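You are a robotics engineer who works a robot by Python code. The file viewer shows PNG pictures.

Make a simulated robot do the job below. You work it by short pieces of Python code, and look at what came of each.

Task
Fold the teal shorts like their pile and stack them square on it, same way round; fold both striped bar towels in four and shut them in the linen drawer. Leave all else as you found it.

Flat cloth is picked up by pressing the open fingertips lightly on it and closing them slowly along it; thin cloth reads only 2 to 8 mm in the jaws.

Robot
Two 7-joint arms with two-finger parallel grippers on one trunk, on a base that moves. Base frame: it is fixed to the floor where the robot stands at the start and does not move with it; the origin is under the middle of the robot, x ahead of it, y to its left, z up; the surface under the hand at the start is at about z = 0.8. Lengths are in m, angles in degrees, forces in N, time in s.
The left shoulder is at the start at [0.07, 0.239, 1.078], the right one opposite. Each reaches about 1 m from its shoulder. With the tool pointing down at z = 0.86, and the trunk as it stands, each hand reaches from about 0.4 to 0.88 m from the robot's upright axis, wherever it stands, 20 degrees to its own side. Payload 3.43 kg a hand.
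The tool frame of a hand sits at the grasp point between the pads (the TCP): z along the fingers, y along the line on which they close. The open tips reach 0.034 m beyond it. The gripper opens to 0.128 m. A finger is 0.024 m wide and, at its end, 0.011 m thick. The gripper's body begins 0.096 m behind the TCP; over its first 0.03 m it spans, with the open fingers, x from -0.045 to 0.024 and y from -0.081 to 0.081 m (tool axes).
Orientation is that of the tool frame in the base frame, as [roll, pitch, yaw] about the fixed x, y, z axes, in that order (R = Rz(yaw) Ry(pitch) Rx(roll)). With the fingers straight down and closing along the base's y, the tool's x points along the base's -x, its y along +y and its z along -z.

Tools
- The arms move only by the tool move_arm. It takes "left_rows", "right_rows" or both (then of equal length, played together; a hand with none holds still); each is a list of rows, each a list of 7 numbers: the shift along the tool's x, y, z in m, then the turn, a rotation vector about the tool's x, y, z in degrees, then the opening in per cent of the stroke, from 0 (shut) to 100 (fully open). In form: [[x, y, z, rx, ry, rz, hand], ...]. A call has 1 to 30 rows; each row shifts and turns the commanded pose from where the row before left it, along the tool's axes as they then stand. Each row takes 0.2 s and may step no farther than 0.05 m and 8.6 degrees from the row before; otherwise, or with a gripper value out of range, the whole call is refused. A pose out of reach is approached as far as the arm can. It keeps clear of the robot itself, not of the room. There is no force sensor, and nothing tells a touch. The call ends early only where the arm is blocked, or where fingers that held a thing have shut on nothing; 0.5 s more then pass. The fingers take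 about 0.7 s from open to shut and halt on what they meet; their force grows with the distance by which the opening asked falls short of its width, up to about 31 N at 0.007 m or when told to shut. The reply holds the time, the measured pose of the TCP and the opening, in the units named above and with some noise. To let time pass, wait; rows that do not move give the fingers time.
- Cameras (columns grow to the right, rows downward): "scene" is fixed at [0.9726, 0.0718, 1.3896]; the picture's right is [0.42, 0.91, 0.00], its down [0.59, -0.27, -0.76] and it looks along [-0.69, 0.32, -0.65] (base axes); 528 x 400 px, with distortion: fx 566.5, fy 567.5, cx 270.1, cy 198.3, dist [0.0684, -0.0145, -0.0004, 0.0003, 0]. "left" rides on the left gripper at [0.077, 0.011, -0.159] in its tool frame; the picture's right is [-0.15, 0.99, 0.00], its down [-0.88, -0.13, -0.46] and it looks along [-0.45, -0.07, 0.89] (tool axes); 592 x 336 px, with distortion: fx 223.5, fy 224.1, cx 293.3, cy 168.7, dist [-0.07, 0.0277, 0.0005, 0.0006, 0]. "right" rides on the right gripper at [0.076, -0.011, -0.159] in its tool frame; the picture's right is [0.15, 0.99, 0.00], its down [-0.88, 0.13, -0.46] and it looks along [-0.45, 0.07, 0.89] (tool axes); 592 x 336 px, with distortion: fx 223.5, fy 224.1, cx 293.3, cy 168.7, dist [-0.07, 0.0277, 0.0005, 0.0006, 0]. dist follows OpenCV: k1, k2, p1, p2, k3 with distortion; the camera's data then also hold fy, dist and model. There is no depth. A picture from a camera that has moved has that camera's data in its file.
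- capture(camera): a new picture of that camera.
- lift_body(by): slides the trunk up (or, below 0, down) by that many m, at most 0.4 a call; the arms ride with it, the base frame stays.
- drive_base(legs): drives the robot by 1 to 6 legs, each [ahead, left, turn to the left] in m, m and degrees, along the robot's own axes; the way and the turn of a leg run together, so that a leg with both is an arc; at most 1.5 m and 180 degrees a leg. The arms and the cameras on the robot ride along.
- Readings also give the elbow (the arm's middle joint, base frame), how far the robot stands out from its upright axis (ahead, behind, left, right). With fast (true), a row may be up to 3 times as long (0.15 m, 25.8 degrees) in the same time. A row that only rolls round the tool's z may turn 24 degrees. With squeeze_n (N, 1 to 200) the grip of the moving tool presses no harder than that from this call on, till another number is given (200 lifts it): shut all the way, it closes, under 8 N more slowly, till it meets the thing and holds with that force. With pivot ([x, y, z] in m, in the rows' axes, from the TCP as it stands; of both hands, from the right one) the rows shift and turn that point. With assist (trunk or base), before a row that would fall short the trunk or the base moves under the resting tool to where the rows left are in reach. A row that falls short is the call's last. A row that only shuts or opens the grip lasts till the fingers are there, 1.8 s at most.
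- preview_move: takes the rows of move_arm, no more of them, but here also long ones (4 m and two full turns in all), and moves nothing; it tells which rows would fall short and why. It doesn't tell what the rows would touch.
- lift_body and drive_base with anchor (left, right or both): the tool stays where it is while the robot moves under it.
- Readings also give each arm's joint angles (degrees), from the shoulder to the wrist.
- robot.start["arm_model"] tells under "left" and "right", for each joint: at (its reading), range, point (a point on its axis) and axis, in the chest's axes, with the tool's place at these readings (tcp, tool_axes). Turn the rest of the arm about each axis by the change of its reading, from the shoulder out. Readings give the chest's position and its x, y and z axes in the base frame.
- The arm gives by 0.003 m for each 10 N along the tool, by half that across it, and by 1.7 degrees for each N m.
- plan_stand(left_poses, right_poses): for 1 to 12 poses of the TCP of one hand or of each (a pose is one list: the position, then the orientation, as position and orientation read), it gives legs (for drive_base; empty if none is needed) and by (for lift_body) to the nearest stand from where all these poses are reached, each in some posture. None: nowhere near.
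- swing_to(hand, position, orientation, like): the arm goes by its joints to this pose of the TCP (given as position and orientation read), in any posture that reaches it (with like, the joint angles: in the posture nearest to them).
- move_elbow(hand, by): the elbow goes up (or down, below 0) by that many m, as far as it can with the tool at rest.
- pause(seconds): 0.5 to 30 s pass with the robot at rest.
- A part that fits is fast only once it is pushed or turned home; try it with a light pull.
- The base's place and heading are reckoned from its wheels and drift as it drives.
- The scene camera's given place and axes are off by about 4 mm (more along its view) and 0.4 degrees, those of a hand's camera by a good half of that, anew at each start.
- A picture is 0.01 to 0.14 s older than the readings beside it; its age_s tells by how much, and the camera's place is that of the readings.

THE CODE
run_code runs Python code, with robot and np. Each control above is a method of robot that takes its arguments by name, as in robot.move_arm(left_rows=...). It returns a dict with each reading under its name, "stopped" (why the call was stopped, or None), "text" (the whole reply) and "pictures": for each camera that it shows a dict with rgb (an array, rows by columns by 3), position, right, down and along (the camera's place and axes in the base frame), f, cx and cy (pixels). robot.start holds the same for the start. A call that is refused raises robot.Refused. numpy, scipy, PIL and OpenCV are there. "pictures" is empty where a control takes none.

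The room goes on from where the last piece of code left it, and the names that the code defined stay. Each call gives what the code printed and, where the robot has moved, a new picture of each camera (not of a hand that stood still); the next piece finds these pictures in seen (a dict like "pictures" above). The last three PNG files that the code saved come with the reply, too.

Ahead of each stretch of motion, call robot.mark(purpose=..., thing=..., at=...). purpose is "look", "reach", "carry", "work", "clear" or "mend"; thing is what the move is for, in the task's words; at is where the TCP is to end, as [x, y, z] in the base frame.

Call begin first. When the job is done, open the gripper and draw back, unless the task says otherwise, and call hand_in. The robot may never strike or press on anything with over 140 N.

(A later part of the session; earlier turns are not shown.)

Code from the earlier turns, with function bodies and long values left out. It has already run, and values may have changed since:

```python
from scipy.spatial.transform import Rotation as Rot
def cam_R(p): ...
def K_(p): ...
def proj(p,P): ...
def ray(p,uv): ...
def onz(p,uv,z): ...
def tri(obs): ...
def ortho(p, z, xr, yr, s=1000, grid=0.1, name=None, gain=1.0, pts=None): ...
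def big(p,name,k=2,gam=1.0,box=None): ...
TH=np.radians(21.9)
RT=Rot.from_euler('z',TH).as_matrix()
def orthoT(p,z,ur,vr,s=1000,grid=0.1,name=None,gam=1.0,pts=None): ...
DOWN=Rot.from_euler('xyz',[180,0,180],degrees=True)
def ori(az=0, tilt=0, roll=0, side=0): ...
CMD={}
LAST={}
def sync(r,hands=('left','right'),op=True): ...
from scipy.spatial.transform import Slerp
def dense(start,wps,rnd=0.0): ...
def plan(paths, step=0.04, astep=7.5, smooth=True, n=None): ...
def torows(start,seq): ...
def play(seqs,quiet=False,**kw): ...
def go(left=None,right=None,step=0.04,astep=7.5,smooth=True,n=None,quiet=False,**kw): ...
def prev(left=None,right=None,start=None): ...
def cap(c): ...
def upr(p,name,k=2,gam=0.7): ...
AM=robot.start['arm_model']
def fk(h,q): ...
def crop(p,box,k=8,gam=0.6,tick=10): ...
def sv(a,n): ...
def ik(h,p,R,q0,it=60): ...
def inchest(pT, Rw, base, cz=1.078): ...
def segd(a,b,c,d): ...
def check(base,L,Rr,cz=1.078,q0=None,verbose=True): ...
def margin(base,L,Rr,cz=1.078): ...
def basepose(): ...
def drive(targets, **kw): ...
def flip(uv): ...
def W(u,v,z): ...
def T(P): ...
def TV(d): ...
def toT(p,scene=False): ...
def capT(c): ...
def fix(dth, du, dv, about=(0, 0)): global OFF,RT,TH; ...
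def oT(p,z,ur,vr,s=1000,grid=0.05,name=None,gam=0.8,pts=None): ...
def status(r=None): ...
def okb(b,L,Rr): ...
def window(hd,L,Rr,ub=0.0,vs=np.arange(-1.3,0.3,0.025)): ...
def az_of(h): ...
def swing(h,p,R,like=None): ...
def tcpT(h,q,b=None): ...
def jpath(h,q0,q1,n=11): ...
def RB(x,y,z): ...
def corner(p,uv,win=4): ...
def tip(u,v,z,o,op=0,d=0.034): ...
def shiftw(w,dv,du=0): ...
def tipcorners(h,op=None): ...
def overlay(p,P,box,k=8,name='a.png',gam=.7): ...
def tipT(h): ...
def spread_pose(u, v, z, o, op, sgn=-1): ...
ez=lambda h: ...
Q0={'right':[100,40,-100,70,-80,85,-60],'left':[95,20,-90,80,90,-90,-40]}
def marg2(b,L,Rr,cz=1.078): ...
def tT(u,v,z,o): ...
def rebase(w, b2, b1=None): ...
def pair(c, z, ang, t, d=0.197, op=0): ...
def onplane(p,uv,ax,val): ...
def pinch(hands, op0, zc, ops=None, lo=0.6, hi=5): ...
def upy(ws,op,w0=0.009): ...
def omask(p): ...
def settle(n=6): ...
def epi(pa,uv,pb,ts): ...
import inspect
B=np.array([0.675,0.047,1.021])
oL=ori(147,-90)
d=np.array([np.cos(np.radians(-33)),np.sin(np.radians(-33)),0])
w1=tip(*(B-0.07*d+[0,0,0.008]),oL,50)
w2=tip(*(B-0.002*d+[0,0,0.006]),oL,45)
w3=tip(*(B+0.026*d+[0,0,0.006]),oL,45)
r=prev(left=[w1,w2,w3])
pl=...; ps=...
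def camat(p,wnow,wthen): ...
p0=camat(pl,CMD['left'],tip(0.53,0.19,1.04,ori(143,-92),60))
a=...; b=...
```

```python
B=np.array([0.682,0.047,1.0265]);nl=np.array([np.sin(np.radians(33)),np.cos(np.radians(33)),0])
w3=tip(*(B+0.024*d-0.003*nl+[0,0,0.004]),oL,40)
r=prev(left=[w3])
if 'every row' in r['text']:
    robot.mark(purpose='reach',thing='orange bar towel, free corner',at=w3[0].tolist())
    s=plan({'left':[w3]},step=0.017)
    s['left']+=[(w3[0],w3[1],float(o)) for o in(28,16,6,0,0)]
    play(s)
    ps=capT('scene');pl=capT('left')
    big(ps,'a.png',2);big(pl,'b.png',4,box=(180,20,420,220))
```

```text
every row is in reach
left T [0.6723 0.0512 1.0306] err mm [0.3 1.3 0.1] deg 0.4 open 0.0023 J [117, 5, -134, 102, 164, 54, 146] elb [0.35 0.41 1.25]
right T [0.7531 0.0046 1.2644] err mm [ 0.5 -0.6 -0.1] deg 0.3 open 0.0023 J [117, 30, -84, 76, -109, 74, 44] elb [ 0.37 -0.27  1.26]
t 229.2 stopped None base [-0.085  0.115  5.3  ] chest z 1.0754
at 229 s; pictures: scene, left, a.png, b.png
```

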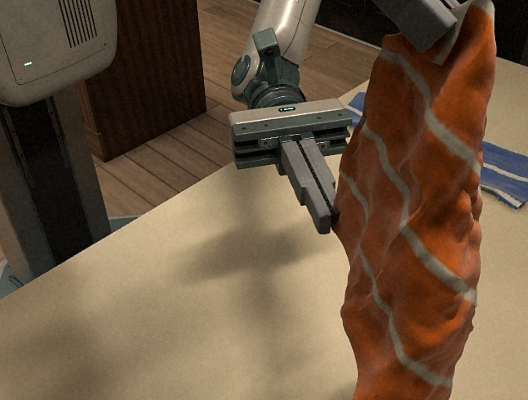

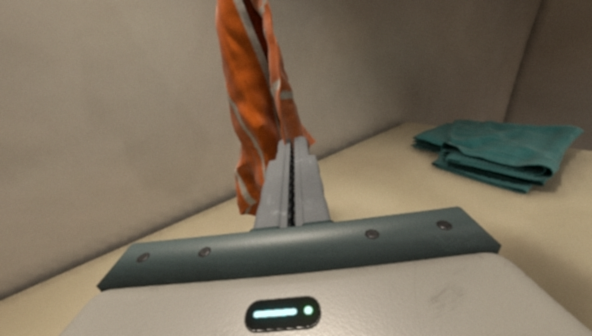

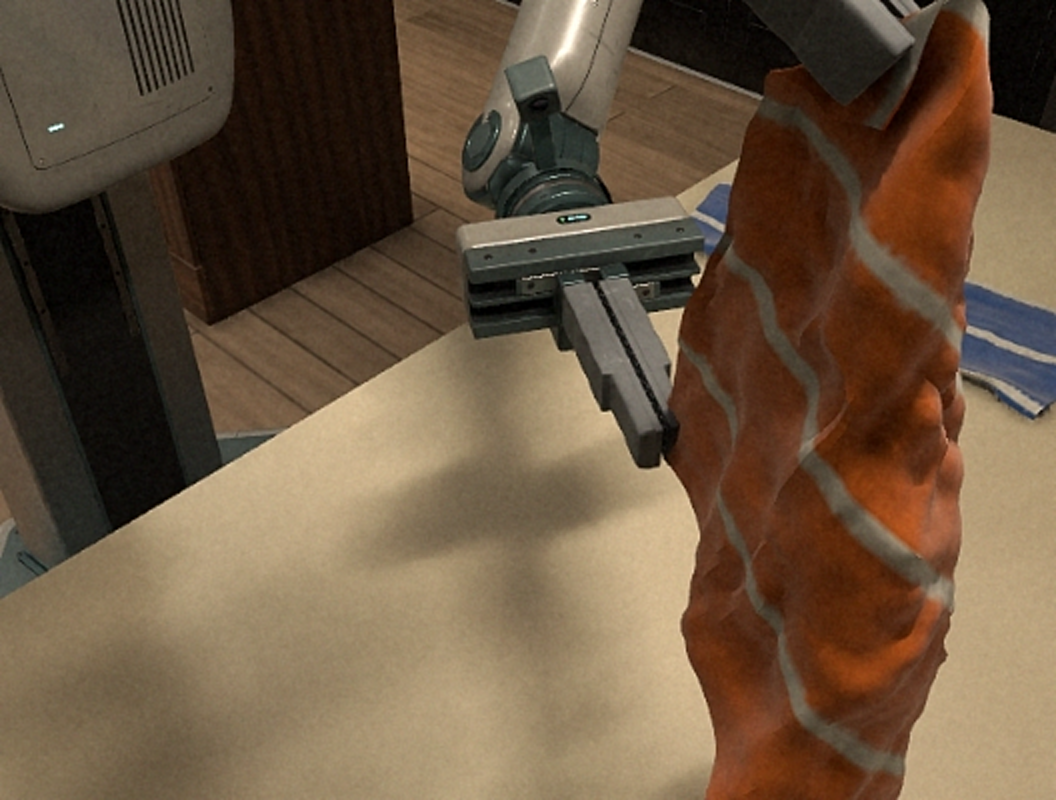

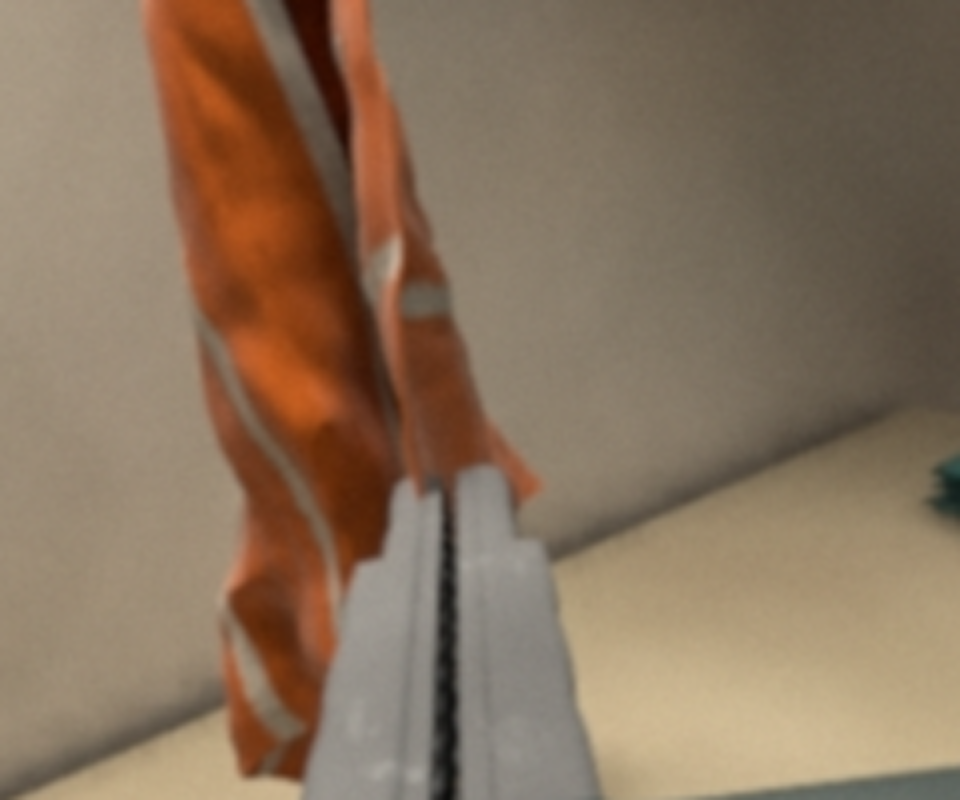

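```python
ps=capT('scene');pl=capT('left')
sv(crop(ps,(290,160,380,260),9,0.6),'a.png');sv(crop(pl,(255,70,335,170),9,0.8),'b.png')
print(LAST['text'])
```

```text
time: 229.2
left_position: [0.6336, 0.2725, 1.0306]
left_orientation: [-72.2, -89.8, -121.2]
left_opening: 0.0023
left_joint angles: [116.7, 5.4, -133.9, 101.7, 164.3, 54.2, 145.6]
left_elbow: [0.213, 0.51, 1.248]
right_position: [0.7253, 0.2552, 1.2644]
right_orientation: [-179.8, -54.9, 29.4]
right_opening: 0.0023
right_joint angles: [117.2, 29.8, -83.7, 76.2, -109.0, 73.9, 44.1]
right_elbow: [0.451, -0.129, 1.256]
left joints allow a turn about the tool's z of: [330.0, -30.0]
trunk travel left (down, up): [-0.556, 0.384]
robot x, y, heading: [-0.102, 0.0826, 24.6]
stands out: [0.86, 0.3, 0.33, 0.5]
chest position: [-0.0966, 0.0856, 1.0754]
chest axes: [[0.9094, 0.4159, -0.0047], [-0.4159, 0.9094, 0.0008], [0.0047, 0.0012, 1.0]]
at 229 s; pictures: a.png, b.png
```

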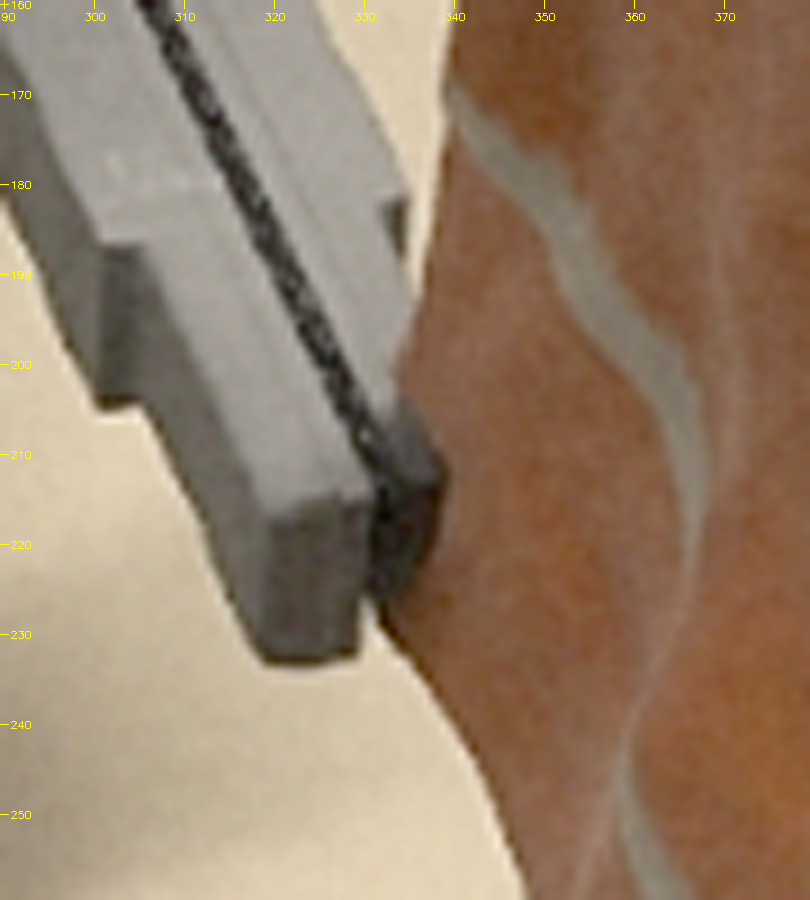

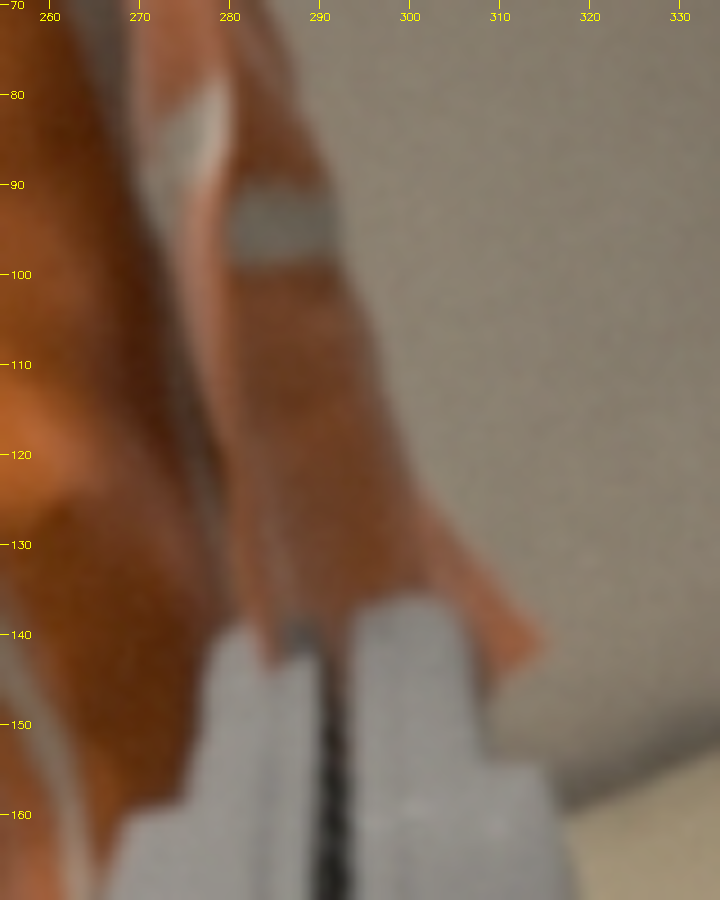

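```python
print(tipT('left'),tipT('right'),np.linalg.norm(tipT('left')-tipT('right')))
def cfg(c,z,ang,side,d,tl=0,tr=0,dz=0):
    e=np.array([np.cos(np.radians(ang)),np.sin(np.radians(ang))])
    return tip(*(np.array(c)+e*d/2),z-dz,ori(ang,tl,0,side),0),tip(*(np.array(c)-e*d/2),z,ori(ang-360,tr,0,side),0)
c1=cfg((0.73,0.05),1.245,130,-15,0.17,-60,-35,0.15)
c2=cfg((0.76,0.08),1.23,105,-30,0.225,-30,-12,0.04)
c3=cfg((0.79,0.10),1.22,90,-40,0.24,-15,0,0)
c4=cfg((0.80,0.10),1.16,90,-40,0.24,-15,0,0)
c5=cfg((0.66,0.10),0.98,90,-45,0.24,-15,0,0)
c6=cfg((0.50,0.10),0.82,90,-52,0.24,-10,0,0)
seq=[c1,c2,c3,c4,c5,c6]
for n in(3,6):
    r=prev(left=[c[0] for c in seq[:n]],right=[c[1] for c in seq[:n]])
print(Q0)
q={h:np.array(LAST[h+'_joint angles'],float) for h in('left','right')}
for c in seq:
    o,dd=check(tuple(basepose().round(3)),c[0],c[1],q0=q);q={h:o[h][0] for h in o}
```

```text
[0.70049418 0.03141265 1.0305    ] [0.78  0.01  1.245] 0.22976058758782594
left hand would fall short: row 1, 2 (row 1: joint 3, 5 at its end (1 is at the shoulder); short by 0.041 m and 12.0 degrees; another posture of the arm reaches the last pose; with assist the robot looks for a place from which the rows are in reach)
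left hand would fall short: row 1, 2 (row 1: joint 3, 5 at its end (1 is at the shoulder); short by 0.041 m and 12.0 degrees; another posture of the arm reaches the last pose; with assist the robot looks for a place from which the rows are in reach)
right hand would fall short: row 6 (row 6: joint 4, 5, 7 at its end (1 is at the shoulder); short by 0.006 m and 0.0 degrees; the last pose is in reach with the trunk moved by 0.05 m; with assist the robot looks for a place from which the rows are in reach)
{'right': [100, 40, -100, 70, -80, 85, -60], 'left': [95, 20, -90, 80, 90, -90, -40]}
(np.float64(-0.085), np.float64(0.115), np.float64(5.3)) l e0.030 q[143, 39, -147, 109, 164, -2, 134] w[0.54, 0.3, 0.14] r e0.073 q[120, -16, -88, 20, -110, 98, 82] w[0.67, 0.07, 0.36] d 0.24
(np.float64(-0.085), np.float64(0.115), np.float64(5.3)) l e0.000 q[148, 33, -142, 83, 141, -46, 132] w[0.59, 0.32, 0.31] r e0.042 q[119, -13, -81, 20, -106, 92, 108] w[0.68, 0.04, 0.36] d 0.23
(np.float64(-0.085), np.float64(0.115), np.float64(5.3)) l e0.000 q[143, 31, -138, 70, 136, -53, 111] w[0.63, 0.34, 0.34] r e0.002 q[119, -19, -81, 8, -108, 83, 122] w[0.68, 0.06, 0.35] d 0.24
(np.float64(-0.085), np.float64(0.115), np.float64(5.3)) l e0.000 q[141, 33, -140, 75, 133, -45, 113] w[0.64, 0.34, 0.28] r e0.009 q[114, -23, -38, 2, -152, 80, 120] w[0.7, 0.06, 0.29] d 0.24
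(np.float64(-0.085), np.float64(0.115), np.float64(5.3)) l e0.000 q[131, 54, -130, 122, 66, -42, 172] w[0.49, 0.31, 0.09] r e0.177 q[104, -23, -91, 2, -101, 84, 122] w[0.75, 0.07, 0.17] d 0.24
(np.float64(-0.085), np.float64(0.115), np.float64(5.3)) l e0.048 q[54, 58, -70, 144, 24, -76, 172] w[0.36, 0.26, -0.1] r e0.341 q[88, -23, -99, 2, -102, 83, 129] w[0.77, 0.07, -0.02] d 0.24
at 229 s; pictures: scene
```

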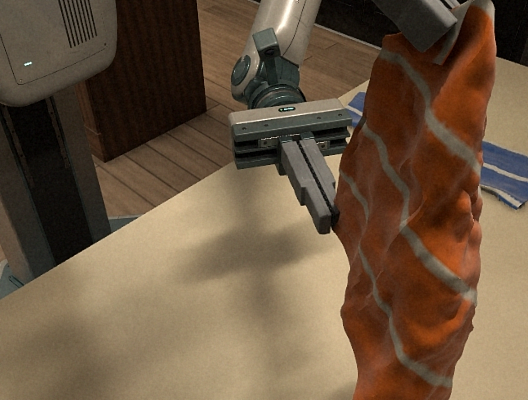

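```python
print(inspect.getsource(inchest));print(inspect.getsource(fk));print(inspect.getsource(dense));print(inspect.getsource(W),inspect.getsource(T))
for h in AM: print(h,np.array(AM[h]['range']).round(0).tolist())
```

```text
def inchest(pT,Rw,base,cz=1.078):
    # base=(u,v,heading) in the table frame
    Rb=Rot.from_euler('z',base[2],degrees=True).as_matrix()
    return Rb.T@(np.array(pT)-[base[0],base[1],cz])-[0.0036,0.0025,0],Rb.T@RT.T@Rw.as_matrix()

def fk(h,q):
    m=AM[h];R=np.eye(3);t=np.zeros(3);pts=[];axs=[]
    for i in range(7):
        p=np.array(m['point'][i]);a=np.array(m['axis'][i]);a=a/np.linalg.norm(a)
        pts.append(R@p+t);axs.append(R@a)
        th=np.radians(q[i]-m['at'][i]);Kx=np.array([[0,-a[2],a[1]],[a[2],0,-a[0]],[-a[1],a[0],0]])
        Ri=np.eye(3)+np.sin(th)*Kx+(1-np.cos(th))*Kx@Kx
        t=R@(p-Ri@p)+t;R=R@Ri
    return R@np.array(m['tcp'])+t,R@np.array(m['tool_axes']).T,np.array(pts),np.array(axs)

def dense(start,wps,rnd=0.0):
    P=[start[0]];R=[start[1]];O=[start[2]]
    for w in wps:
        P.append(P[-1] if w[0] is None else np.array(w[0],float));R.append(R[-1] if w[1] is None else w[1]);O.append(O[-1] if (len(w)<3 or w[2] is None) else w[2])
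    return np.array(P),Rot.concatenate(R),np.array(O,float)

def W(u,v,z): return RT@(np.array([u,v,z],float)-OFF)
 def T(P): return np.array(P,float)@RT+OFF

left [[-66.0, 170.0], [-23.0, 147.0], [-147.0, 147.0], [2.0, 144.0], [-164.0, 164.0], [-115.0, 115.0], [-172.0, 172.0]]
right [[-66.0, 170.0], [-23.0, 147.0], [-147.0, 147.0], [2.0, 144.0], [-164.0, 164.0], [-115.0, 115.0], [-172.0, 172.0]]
at 229 s; pictures: none, as the robot has not moved
```

```python
def sim(seq,q=None,base=None,cz=None,sub=6,hands=('left','right'),verbose=True,start=None):
    base=basepose() if base is None else base;cz=cz or LAST['chest position'][2]
    q=q or {h:np.array(LAST[h+'_joint angles'],float) for h in hands};q=dict(q)
    cur=start or {h:CMD[h] for h in hands};worst=0
    for c in seq:
        s='';PT={}
        for h,w in zip(hands,c):
            sl=Slerp([0,1],Rot.concatenate([cur[h][1],w[1]]));em=0
            for t in np.linspace(0,1,sub+1)[1:]:
                p,R=inchest(T(cur[h][0]*(1-t)+w[0]*t),sl(t),base,cz);q[h],e,pts=ik(h,p,R,q[h]);em=max(em,e)
            cur={**cur,h:w};worst=max(worst,em);PT[h]=(pts,p)
            s+=f"{h[0]} e{em:.3f} q{q[h].round(0).astype(int).tolist()} w{pts[5].round(2).tolist()} "
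        if verbose: print(s)
    return worst,q
sim(seq)
```

```text
l e0.012 q[142, 6, -147, 99, 164, 7, 160] w[0.58, 0.08, 0.15] r e0.000 q[120, 5, -89, 31, -109, 96, 70] w[0.71, -0.13, 0.38] 
l e0.008 q[138, 6, -138, 62, 148, -46, 142] w[0.66, 0.09, 0.32] r e0.000 q[118, 11, -81, 34, -104, 94, 97] w[0.71, -0.2, 0.38] 
l e0.000 q[130, 1, -135, 39, 143, -57, 117] w[0.71, 0.09, 0.34] r e0.000 q[115, 20, -79, 55, -107, 89, 128] w[0.68, -0.2, 0.35] 
l e0.000 q[129, 3, -137, 48, 141, -49, 121] w[0.72, 0.09, 0.28] r e0.000 q[110, 23, -80, 62, -109, 85, 132] w[0.69, -0.2, 0.29] 
l e0.036 q[137, 10, -147, 98, 98, -19, 172] w[0.59, 0.11, 0.12] r e0.000 q[98, 41, -86, 113, -124, 86, 167] w[0.54, -0.19, 0.1] 
l e0.172 q[132, 15, -147, 114, 88, -20, 172] w[0.53, 0.14, 0.02] r e0.001 q[56, 40, -70, 144, -163, 110, 172] w[0.36, -0.17, -0.09]
at 229 s; pictures: none, as the robot has not moved
```

```python
def ori2(az,tilt=0,side=0):
    # tilt in the cloth's plane (about tool y), then a lean about the held edge
    return Rot.from_euler('z',np.degrees(TH)+az,degrees=True)*Rot.from_euler('x',side,degrees=True)*Rot.from_euler('y',-tilt,degrees=True)*DOWN
def cfg(c,z,ang,side,d,tl=0,tr=0,dz=0,op=0):
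    e=np.array([np.cos(np.radians(ang)),np.sin(np.radians(ang))])
    return tip(*(np.array(c)+e*d/2),z-dz,ori2(ang,tl,side),op),tip(*(np.array(c)-e*d/2),z,ori2(ang,tr,side),op)
def ikm(h,w,q0,base=None,cz=1.075,n=25):
    base=basepose() if base is None else base
    p,R=inchest(T(w[0]),w[1],base,cz);lo,hi=np.array(AM[h]['range']).T;q=np.array(q0,float)
    q,e,pts=ik(h,p,R,q)
    for k in range(n):
        P,Rm,pts,ax=fk(h,q);J=np.vstack([np.cross(ax,P-pts).T,0.3*ax.T]);nv=np.linalg.svd(J)[2][-1]
        g=np.exp(-(q-lo)/12)-np.exp(-(hi-q)/12);s=nv@g
        if abs(s)<2e-3:break
        q=np.clip(q+nv*np.clip(s*30,-5,5),lo,hi);q,e,pts=ik(h,p,R,q,it=12)
    m=min((q-lo).min(),(hi-q).min())
    return q,e,(m if e<1e-3 else -1),pts
qL=[110,30,-100,90,90,-50,120];qR=[100,40,-86,110,-120,86,150]
import itertools
for cz in(1.075,1.22):
  for ang in(90,105,120):
    for c in[(0.50,0.10),(0.55,0.2)]:
      s=f'cz {cz} ang {ang} c {c}: '
      for tl in(-30,0):
        w=cfg(c,0.82,ang,-48,0.24,tl,0);q,e,m,pts=ikm('left',w[0],qL,cz=cz);s+=f'L{tl} m{m:.0f} {q.round(0).astype(int).tolist()} '
      for tr in(0,25):
        w=cfg(c,0.82,ang,-48,0.24,0,tr);q,e,m,pts=ikm('right',w[1],qR,cz=cz);s+=f'R{tr} m{m:.0f} '
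      print(s)
```

```text
cz 1.075 ang 90 c (0.5, 0.1): L-30 m11 [41, 37, -46, 133, 39, -71, 142] L0 m2 [49, 19, -59, 133, 14, -113, 153] R0 m1 R25 m2 
cz 1.075 ang 90 c (0.55, 0.2): L-30 m22 [61, 56, -69, 122, 52, -44, 142] L0 m15 [48, 33, -51, 129, 23, -99, 147] R0 m3 R25 m12 
cz 1.075 ang 105 c (0.5, 0.1): L-30 m2 [29, 21, -37, 142, 18, -96, 144] L0 m-1 [55, 20, -70, 132, 14, -115, 172] R0 m5 R25 m14 
cz 1.075 ang 105 c (0.55, 0.2): L-30 m10 [30, 37, -31, 134, 33, -79, 142] L0 m0 [54, 28, -62, 132, 17, -115, 166] R0 m10 R25 m23 
cz 1.075 ang 120 c (0.5, 0.1): L-30 m-1 [18, -1, -36, 144, -12, -108, 131] L0 m0 [16, -23, -39, 128, -57, -115, 113] R0 m13 R25 m28 
cz 1.075 ang 120 c (0.55, 0.2): L-30 m3 [24, 20, -28, 141, 11, -100, 143] L0 m-1 [50, 27, -62, 130, 10, -115, 172] R0 m21 R25 m37 
cz 1.22 ang 90 c (0.5, 0.1): L-30 m22 [27, 37, -52, 122, 27, -53, 136] L0 m20 [21, 14, -48, 124, -8, -92, 134] R0 m-1 R25 m11 
cz 1.22 ang 90 c (0.55, 0.2): L-30 m32 [42, 51, -65, 112, 41, -34, 136] L0 m24 [27, 28, -45, 120, 6, -82, 138] R0 m-1 R25 m1 
cz 1.22 ang 105 c (0.5, 0.1): L-30 m14 [10, 22, -37, 130, 8, -70, 135] L0 m19 [9, -2, -40, 123, -31, -96, 128] R0 m-1 R25 m25 
cz 1.22 ang 105 c (0.55, 0.2): L-30 m21 [15, 35, -34, 123, 22, -59, 136] L0 m21 [17, 12, -35, 122, -14, -94, 133] R0 m-1 R25 m22 
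cz 1.22 ang 120 c (0.5, 0.1): L-30 m12 [1, 8, -37, 132, -15, -78, 137] L0 m11 [5, -12, -42, 118, -49, -100, 134] R0 m10 R25 m38 
cz 1.22 ang 120 c (0.55, 0.2): L-30 m15 [5, 18, -25, 129, 1, -73, 135] L0 m18 [10, -4, -30, 120, -36, -97, 129] R0 m6 R25 m46
at 229 s; pictures: none, as the robot has not moved
```

```python
print([onz(ps,uv,0.80).round(2).tolist() for uv in[(0,399),(264,399),(527,399),(527,300),(527,200),(527,100)]])
def poseof(h,q,base=None,cz=None,op=0):
    base=basepose() if base is None else base;cz=cz or LAST['chest position'][2]
    P,Rm,_,_=fk(h,q);Rb=Rot.from_euler('z',base[2],degrees=True).as_matrix()
    return (W(*(Rb@(P+[0.0036,0.0025,0])+[base[0],base[1],cz])),Rot.from_matrix(RT@Rb@Rm),op)
def tp(w): return T(w[0]+w[1].apply([0,0,0.034]))
q0=np.array(LAST['left_joint angles']);print(tp(poseof('left',q0)))
for c in[(0.72,0.14),(0.78,0.16)]:
  for side in(-35,-50,-65):
    w=cfg(c,1.22,95,side,0.24,-30,15)
    a=ikm('left',w[0],[110,20,-120,70,140,-40,130]);b=ikm('right',w[1],LAST['right_joint angles'])
    print(c,side,a[0].round(0),round(a[2]),b[0].round(0),round(b[2]))
```

```text
[[[0.47, -0.25, 0.8]], [[0.69, -0.05, 0.8]], [[0.9, 0.16, 0.8]], [[0.84, 0.29, 0.8]], [[0.75, 0.49, 0.8]], [[0.61, 0.78, 0.8]]]
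[0.69528858 0.03252785 1.03790479]
(0.72, 0.14) -35 [121.  25. -95.  63. 116. -65. 121.] 48 [119.  28. -85.  64. -84.  81. 125.] 34
(0.72, 0.14) -50 [ 124.   31. -101.   80.  104.  -47.  129.] 43 [ 112.   35.  -76.   83. -101.   74.  135.] 37
(0.72, 0.14) -65 [ 121.   36. -100.   93.   78.  -37.  144.] 28 [ 102.   39.  -67.   97. -121.   70.  141.] 31
(0.78, 0.16) -35 [117.  16. -91.  39. 117. -71. 107.] 37 [116.  17. -82.  42. -86.  82. 114.] 33
(0.78, 0.16) -50 [119.  26. -98.  64. 110. -50. 115.] 49 [ 111.   28.  -77.   68. -102.   71.  127.] 44
(0.78, 0.16) -65 [ 120.   32. -104.   79.   91.  -32.  129.] 43 [ 103.   33.  -70.   84. -121.   64.  135.] 37
at 229 s; pictures: none, as the robot has not moved
```

```python
wS=cfg((0.72,0.17),1.215,92,-50,0.24,-30,15)
q1=ikm('left',wS[0],[124,31,-101,80,104,-47,129])[0]
e0=(CMD['left'][0]-poseof('left',q0)[0],CMD['left'][1]*poseof('left',q0)[1].inv())
Ls=[];Rs=[]
slR=Slerp([0,1],Rot.concatenate([CMD['right'][1],wS[1][1]]))
A0=tipT('right');A1=tp(wS[1]);B0=tipT('left');B1=tp(wS[0])
for t in np.linspace(0,1,7)[1:]:
    w=poseof('left',q0*(1-t)+q1*t);R=Rot.from_rotvec(e0[1].as_rotvec()*(1-t))*w[1]
    pb=tp((w[0]+e0[0]*(1-t),R));pa=A0*(1-t)+A1*t
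    print(round(t,2),pb.round(3),pa.round(3),np.linalg.norm(pa-pb).round(3),'z',TV(R.apply([0,0,1])).round(2),'x',TV(R.apply([1,0,0])).round(2))
    Ls.append(tip(*pb,R,0));Rs.append(tip(*pa,slR(t),0))
r=prev(left=Ls,right=Rs)
```

```text
0.17 [ 6.900e-01 -1.000e-03  1.076e+00] [0.771 0.017 1.24 ] 0.184 z [ 0.71 -0.7  -0.03] x [-0.07 -0.11  0.99]
0.33 [ 0.681 -0.003  1.117] [0.761 0.023 1.235] 0.145 z [ 0.6  -0.8  -0.09] x [-0.19 -0.24  0.95]
0.5 [0.68  0.025 1.15 ] [0.752 0.03  1.23 ] 0.108 z [ 0.54 -0.82 -0.18] x [-0.32 -0.4   0.86]
0.67 [0.69  0.084 1.175] [0.743 0.037 1.225] 0.087 z [ 0.55 -0.78 -0.31] x [-0.42 -0.57  0.71]
0.83 [0.706 0.173 1.196] [0.733 0.043 1.22 ] 0.135 z [ 0.61 -0.66 -0.44] x [-0.43 -0.74  0.52]
1.0 [0.716 0.29  1.215] [0.724 0.05  1.215] 0.24 z [ 0.68 -0.48 -0.56] x [-0.35 -0.88  0.32]
every row is in reach
at 229 s; pictures: scene
```

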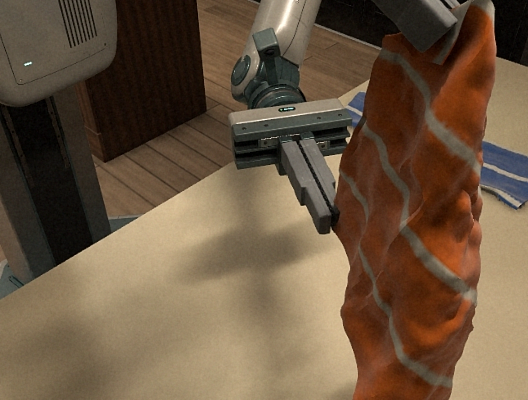

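```python
from scipy.optimize import least_squares
Ls=[];Rs=[];r0=B0-A0;r1=B1-A1
for t in np.linspace(0,1,7)[1:]:
    pa=A0*(1-t)+A1*t;a=np.arccos(r0@r1/np.linalg.norm(r0)/np.linalg.norm(r1))
    dv=(np.sin((1-t)*a)*r0/np.linalg.norm(r0)+np.sin(t*a)*r1/np.linalg.norm(r1))/np.sin(a)
    pb=pa+dv*(0.23*(1-t)+0.24*t-0.025*np.sin(np.pi*t));qt=q0*(1-t)+q1*t
    f=lambda q:np.r_[(tp(poseof('left',q))-pb)*3000,(q-qt)*[1,1,1,1,2,2,2]]
    q=least_squares(f,qt).x;R=Rot.from_rotvec(e0[1].as_rotvec()*(1-t))*poseof('left',q)[1]
    if t==1:R=wS[0][1]
    print(round(t,2),pb.round(3),np.linalg.norm(pa-pb).round(3),q.round(0),'z',TV(R.apply([0,0,1])).round(2),'x',TV(R.apply([1,0,0])).round(2))
    Ls.append(tip(*pb,R,0));Rs.append(tip(*pa,slR(t),0))
r=prev(left=Ls,right=Rs)
```

```text
0.17 [0.697 0.089 1.047] 0.219 [ 117.   18. -131.  102.  154.   36.  141.] z [ 0.76 -0.64 -0.09] x [ 0.01 -0.12  0.99]
0.33 [0.697 0.14  1.07 ] 0.212 [ 117.   27. -125.  100.  144.   18.  137.] z [ 0.69 -0.7  -0.15] x [-0.06 -0.27  0.96]
0.5 [0.698 0.184 1.098] 0.21 [ 117.   34. -118.   95.  134.   -0.  133.] z [ 0.64 -0.73 -0.24] x [-0.16 -0.44  0.88]
0.67 [0.701 0.225 1.13 ] 0.215 [ 117.   37. -110.   90.  124.  -18.  128.] z [ 0.63 -0.69 -0.35] x [-0.27 -0.62  0.74]
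0.83 [0.707 0.262 1.169] 0.226 [ 117.   37. -100.   84.  114.  -36.  124.] z [ 0.64 -0.61 -0.47] x [-0.34 -0.77  0.54]
1.0 [0.716 0.29  1.215] 0.24 [117.  34. -91.  77. 103. -53. 120.] z [ 0.68 -0.48 -0.56] x [-0.35 -0.88  0.32]
every row is in reach
at 229 s; pictures: scene
```

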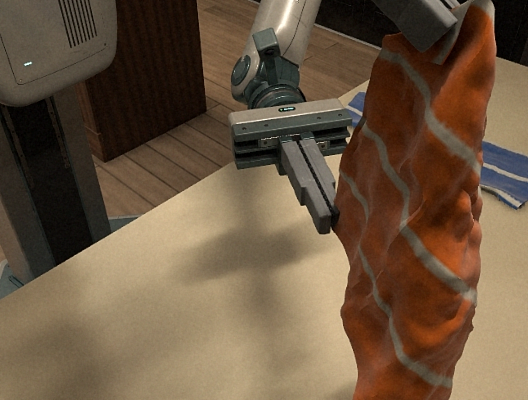

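```python
robot.mark(purpose='work',thing='orange bar towel, open it out',at=wS[0][0].tolist())
go(left=Ls,right=Rs,step=0.025,astep=7)
ps=capT('scene');pl=capT('left');pr=capT('right')
big(ps,'a.png',2)
```

```text
left T [0.6929 0.3071 1.2343] err mm [0.2 0.9 0.4] deg 0.4 open 0.0023 J [128, 33, -109, 78, 118, -43, 115] elb [0.25 0.6  1.3 ]
right T [0.6993 0.043  1.2362] err mm [-0.1  2.6  0.1] deg 0.3 open 0.0027 J [110, 32, -72, 86, -108, 79, 142] elb [ 0.38 -0.28  1.22]
t 232.9 stopped None base [-0.085  0.115  5.3  ] chest z 1.0757
at 233 s; pictures: scene, right, left, a.png
```

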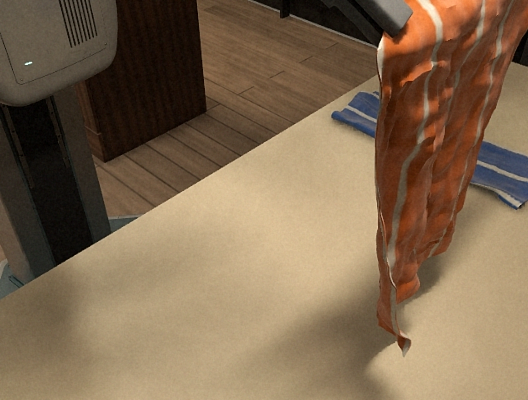

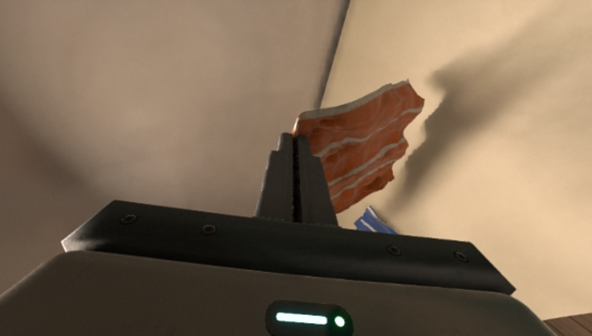

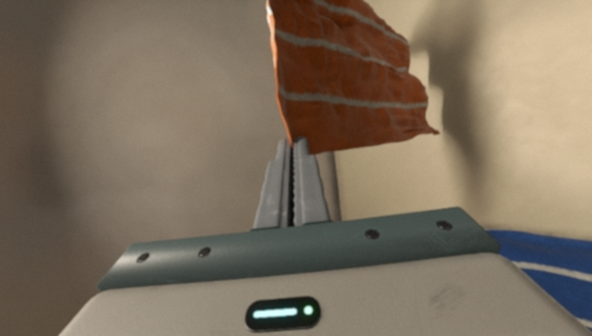

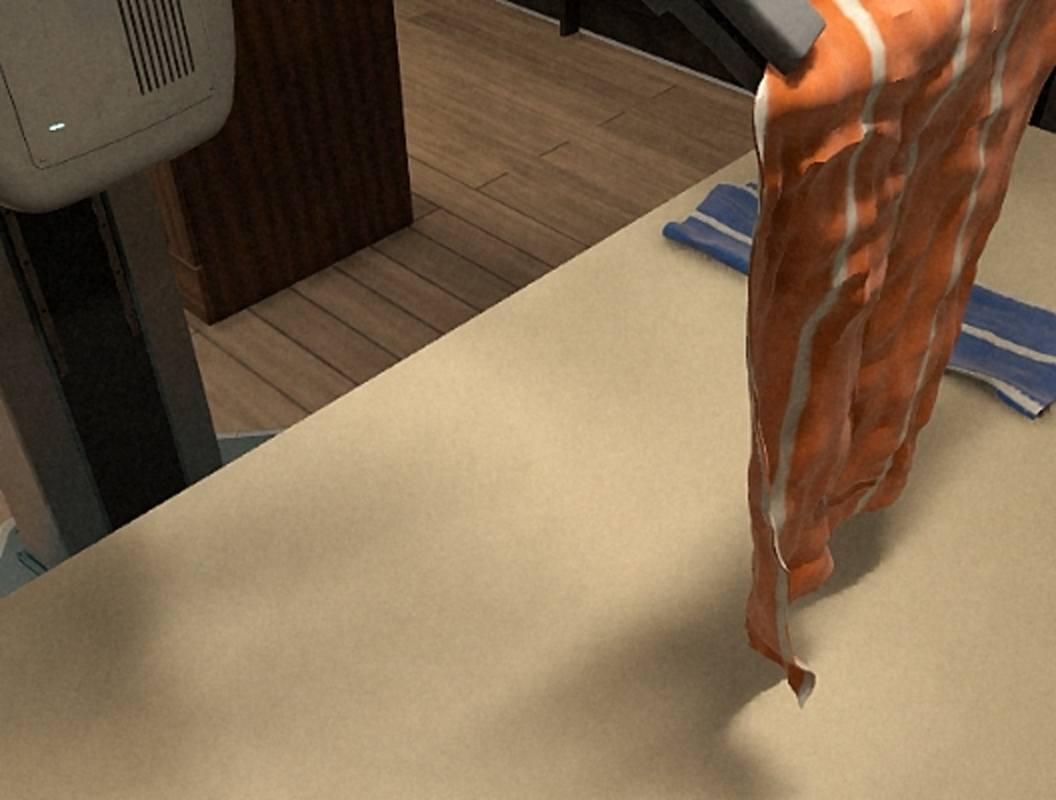

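```python
ps=capT('scene');pl=capT('left');pr=capT('right')
sv(crop(pr,(270,60,450,240),5,0.7),'a.png');sv(crop(pl,(250,0,460,180),5,0.7),'b.png');sv(crop(ps,(360,200,480,380),5,0.8),'c.png')
print('D',tri([(ps,(401,353)),(pr,(408,80))]),'C',tri([(pl,(438,132)),(pr,(393,180))]))
v0=0.19
seq=[cfg((0.90,v0),1.205,92,-50,0.24,-30,15),cfg((0.875,v0),1.16,92,-50,0.24,-30,16),cfg((0.69,v0),0.985,92,-48,0.24,-30,22),cfg((0.545,v0),0.842,92,-48,0.24,-28,25),cfg((0.505,v0),0.82,92,-48,0.24,-28,25)]
r=prev(left=[c[0] for c in seq],right=[c[1] for c in seq]);sim(seq)
```

```text
D (array([0.78816019, 0.05213974, 0.88479677]), [0.001993918835241259, 0.001993918835241207]) C (array([0.7119869 , 0.26501058, 0.87824304]), [0.0013996257438820812, 0.0013996257438821692])
left hand would fall short: row 1, 2 (row 1: the arm is stretched; short by 0.036 m and 0.0 degrees; another posture of the arm reaches the last pose; with assist the robot looks for a place from which the rows are in reach)
l e0.042 q[109, 3, -90, 6, 127, -64, 73] w[0.79, 0.25, 0.25] r e0.000 q[111, 1, -69, 10, -102, 63, 96] w[0.77, -0.2, 0.3] 
l e0.035 q[107, 2, -84, 2, 120, -64, 70] w[0.8, 0.25, 0.24] r e0.000 q[104, 16, -73, 47, -107, 64, 118] w[0.75, -0.2, 0.25] 
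l e0.171 q[98, 6, -76, 2, 117, -81, 62] w[0.82, 0.3, 0.12] r e0.000 q[89, 40, -76, 106, -122, 64, 154] w[0.58, -0.21, 0.08] 
l e0.290 q[83, 10, -59, 2, 109, -87, 46] w[0.82, 0.37, -0.08] r e0.000 q[70, 48, -79, 133, -147, 67, 172] w[0.44, -0.21, -0.07] 
l e0.317 q[78, 12, -39, 2, 93, -90, 40] w[0.8, 0.39, -0.14] r e0.000 q[61, 47, -74, 138, -152, 72, 172] w[0.4, -0.21, -0.09]
at 236 s; pictures: scene, a.png, b.png, c.png
```

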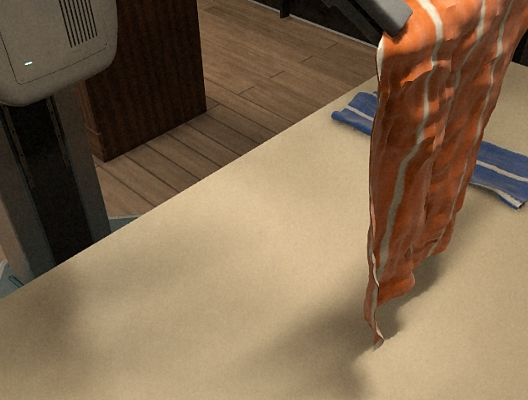

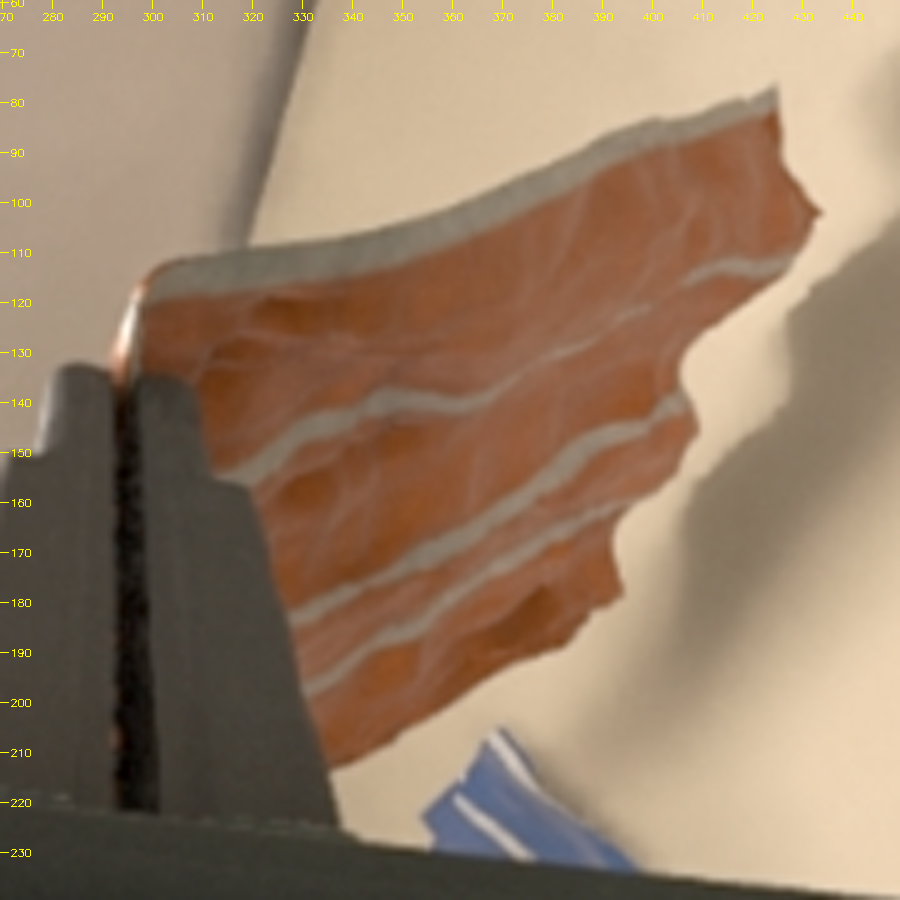

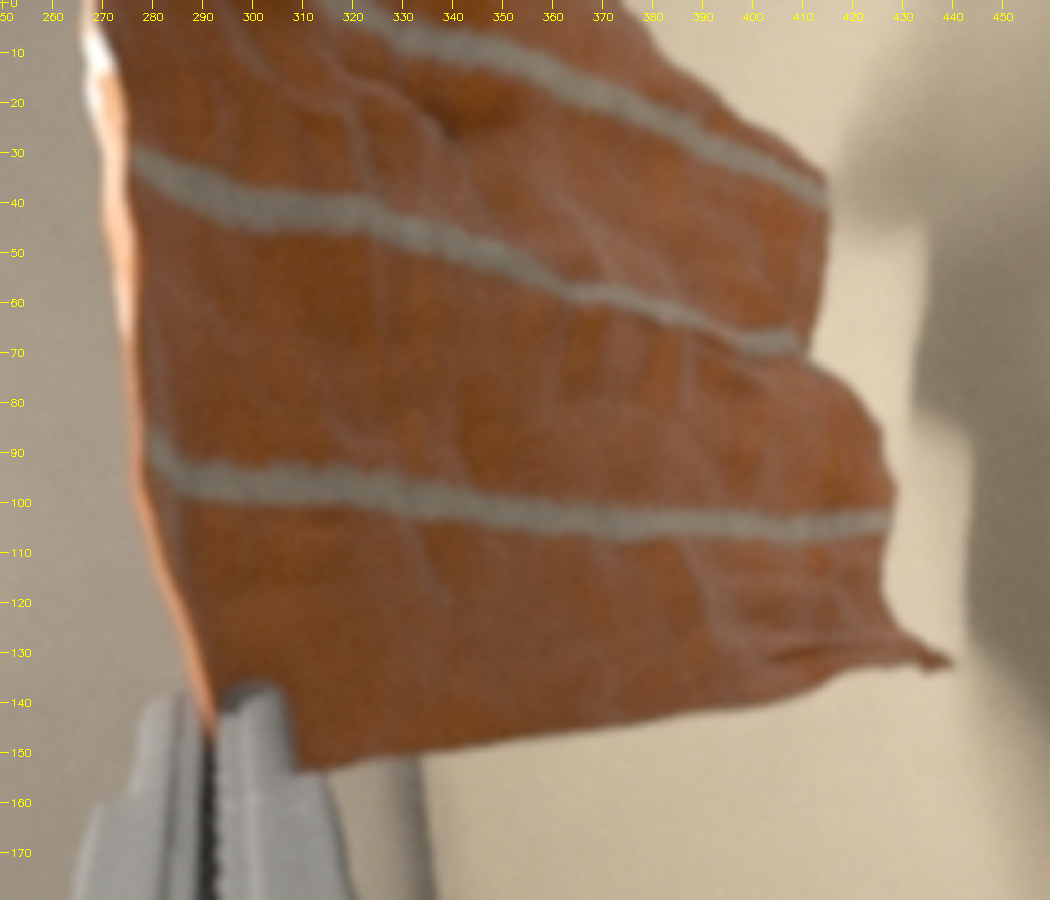

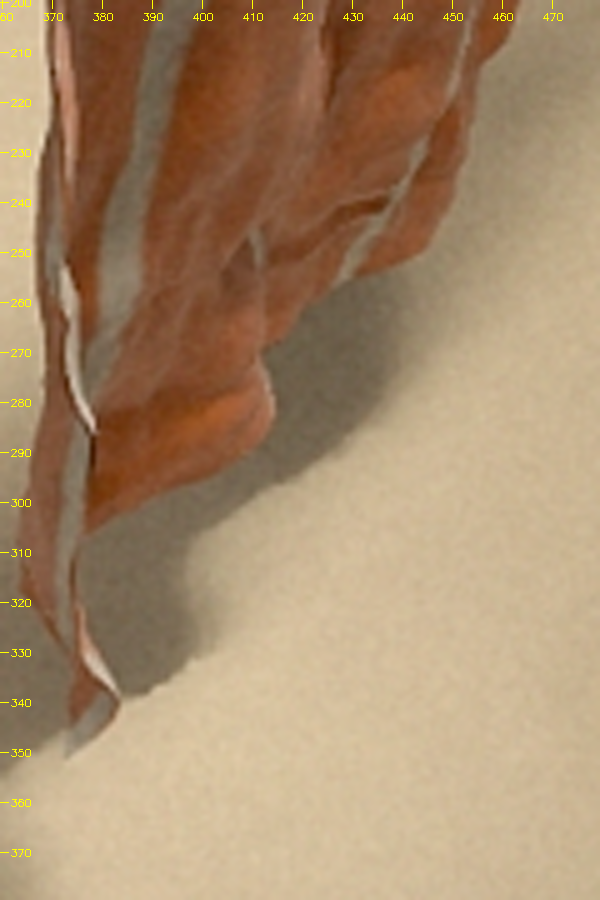

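```python
v0=0.18
seq=[cfg((0.85,v0),1.19,91,-52,0.24,-28,15),cfg((0.84,v0),1.145,90,-52,0.24,-28,17),cfg((0.68,v0),0.99,90,-48,0.24,-30,24),cfg((0.535,v0),0.845,90,-48,0.24,-30,28),cfg((0.495,v0),0.82,90,-48,0.24,-30,30)]
out=[cfg((0.47,v0),0.824,90,-46,0.26,-30,30,op=25),cfg((0.46,v0),0.90,90,-30,0.30,-25,30,op=40)]
r=prev(left=[c[0] for c in seq],right=[c[1] for c in seq]);sim(seq+out)
r=prev(left=[c[0] for c in seq+out],right=[c[1] for c in seq+out])
```

```text
every row is in reach
l e0.000 q[113, 17, -101, 38, 125, -51, 90] w[0.76, 0.24, 0.26] r e0.000 q[106, 20, -73, 57, -110, 67, 125] w[0.71, -0.2, 0.27] 
l e0.000 q[112, 21, -103, 49, 123, -45, 93] w[0.76, 0.24, 0.22] r e0.000 q[102, 25, -74, 67, -113, 65, 131] w[0.7, -0.2, 0.23] 
l e0.000 q[121, 38, -128, 99, 98, -17, 131] w[0.61, 0.26, 0.07] r e0.000 q[88, 43, -75, 110, -122, 64, 156] w[0.56, -0.22, 0.08] 
l e0.000 q[95, 55, -110, 126, 37, -33, 172] w[0.47, 0.27, -0.07] r e0.000 q[67, 50, -76, 135, -147, 66, 172] w[0.42, -0.22, -0.07] 
l e0.000 q[85, 59, -103, 132, 32, -37, 172] w[0.43, 0.28, -0.1] r e0.000 q[58, 52, -73, 140, -153, 66, 172] w[0.38, -0.23, -0.1] 
l e0.000 q[87, 62, -105, 135, 35, -38, 171] w[0.41, 0.29, -0.09] r e0.001 q[57, 53, -70, 144, -150, 69, 172] w[0.36, -0.24, -0.09] 
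l e0.000 q[109, 59, -108, 131, 79, -48, 156] w[0.45, 0.29, 0.04] r e0.001 q[73, 55, -63, 139, -112, 73, 170] w[0.4, -0.26, 0.03] 
right hand would fall short: row 6 (row 6: joint 4 at its end (1 is at the shoulder); short by 0.005 m and 0.0 degrees; another posture of the arm reaches the last pose; with assist the robot looks for a place from which the rows are in reach)
at 236 s; pictures: scene
```

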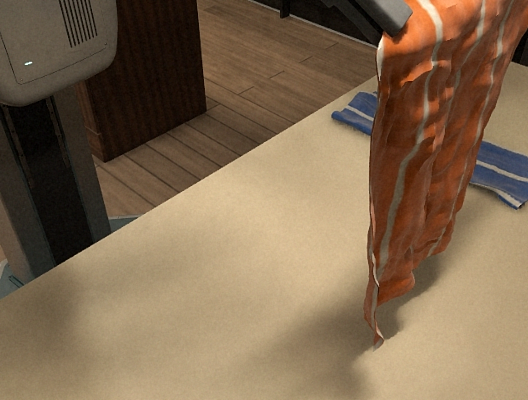

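```python
v0=0.19
seq=[cfg((0.855,v0),1.185,91,-54,0.24,-26,15),cfg((0.845,v0),1.145,90,-53,0.24,-26,17),cfg((0.69,v0),0.99,90,-48,0.24,-28,24),cfg((0.55,v0),0.848,90,-45,0.24,-28,27),cfg((0.51,v0),0.82,90,-44,0.24,-28,28)]
out=[cfg((0.485,v0),0.824,90,-40,0.27,-28,28,op=25),cfg((0.48,v0),0.90,90,-25,0.30,-25,30,op=40)]
r=prev(left=[c[0] for c in seq+out],right=[c[1] for c in seq+out])
if 'every row' in r['text']:
    robot.mark(purpose='carry',thing='orange bar towel, lay it flat',at=seq[-1][0][0].tolist())
    s1=plan({'left':[seq[0][0]],'right':[seq[0][1]]},n=5)
    keep={h:CMD[h] for h in CMD}
    for h in s1: CMD[h]=list(s1[h][-1])
    s2=plan({'left':[c[0] for c in seq[1:]],'right':[c[1] for c in seq[1:]]},step=0.027)
    CMD.update(keep)
    play({h:s1[h]+s2[h] for h in s1})
    ps=capT('scene');pl=capT('left');pr=capT('right');big(ps,'a.png',2)
```

```text
every row is in reach
STOPPED time: 241.5
left_position: [0.3848, 0.4759, 0.8532]
left_orientation: [-131.8, -19.3, -91.4]
left_opening: 0.002
left_joint angles: [83.3, 57.3, -94.8, 127.6, 46.8, -41.7, 160.5]
left_elbow: [-0.047, 0.75, 1.044]
right_position: [0.4734, 0.223, 0.8544]
right_orientation: [-131.8, 19.6, -50.4]
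right_opening: 0.0027
right_joint angles: [47.5, 41.6, -51.0, 135.6, -143.5, 78.6, 157.8]
right_elbow: [0.411, -0.237, 0.864]
left joints allow a turn about the tool's z of: [360.0, -80.0]
right joints allow a turn about the tool's z of: [70.0, -360.0]
trunk travel left (down, up): [-0.556, 0.384]
robot x, y, heading: [-0.1021, 0.0826, 24.6]
stands out: [0.64, 0.3, 0.65, 0.59]
chest position: [-0.0984, 0.0862, 1.0767]
chest axes: [[0.9094, 0.4158, -0.0035], [-0.4158, 0.9094, -0.0003], [0.003, 0.0017, 1.0]]
stopped in row 25 (right hand): the arm was blocked; the commanded pose is now the measured one
left T [0.5047 0.3254 0.8532] err mm [15.5 -0.5 11.6] deg 0.8 open 0.002 J [83, 57, -95, 128, 47, -42, 160] elb [0.19 0.73 1.04]
right T [0.5047 0.0574 0.8544] err mm [15.6  3.4 12.8] deg 0.6 open 0.0027 J [48, 42, -51, 136, -144, 79, 158] elb [ 0.29 -0.36  0.86]
t 241.5 stopped stopped in row 25 (right hand): the arm was blocked; the commanded pose is now the measured one base [-0.085  0.115  5.3  ] chest z 1.0767
Traceback (most recent call last):
  File "code106", line 12, in <module>
    play({h:s1[h]+s2[h] for h in s1})
    ~~~~^^^^^^^^^^^^^^^^^^^^^^^^^^^^^
  File "code4", line 69, in play
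    print('STOPPED',r['text']); status(r); sync(r,tuple(seqs)); raise RuntimeError('stopped')
                                                                ^^^^^^^^^^^^^^^^^^^^^^^^^^^^^
RuntimeError: stopped
at 242 s; pictures: scene, right, left
```

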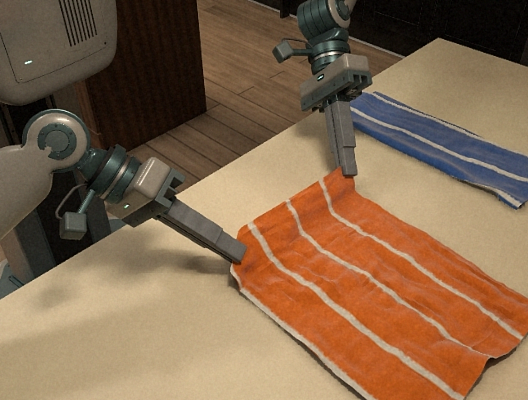

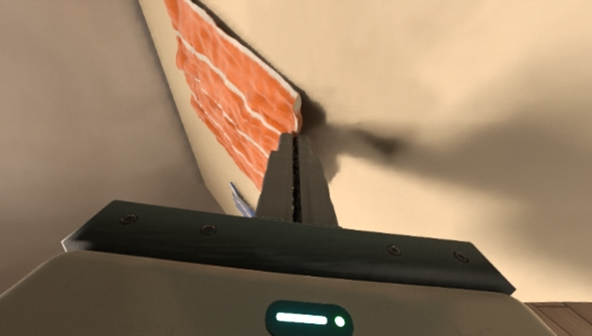

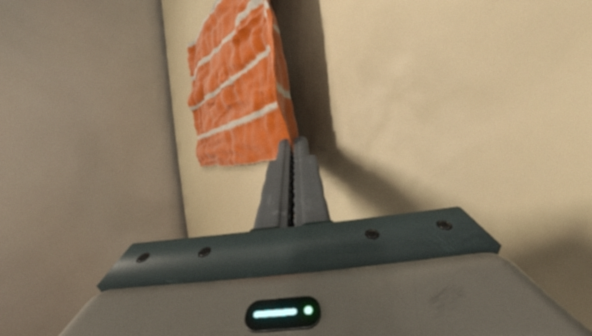

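```python
ps=capT('scene');pl=capT('left');pr=capT('right')
sv(crop(ps,(200,140,400,320),5,0.8),'a.png');sv(crop(pr,(230,60,360,190),6,1.2),'b.png')
oT(ps,0.802,(0.42,0.92),(-0.02,0.42),1600,name='c.png')
print(tipT('left'),tipT('right'))
```

```text
[0.52574073 0.30944801 0.83181148] [0.52584654 0.07336639 0.833051  ]
at 242 s; pictures: a.png, b.png, c.png
```

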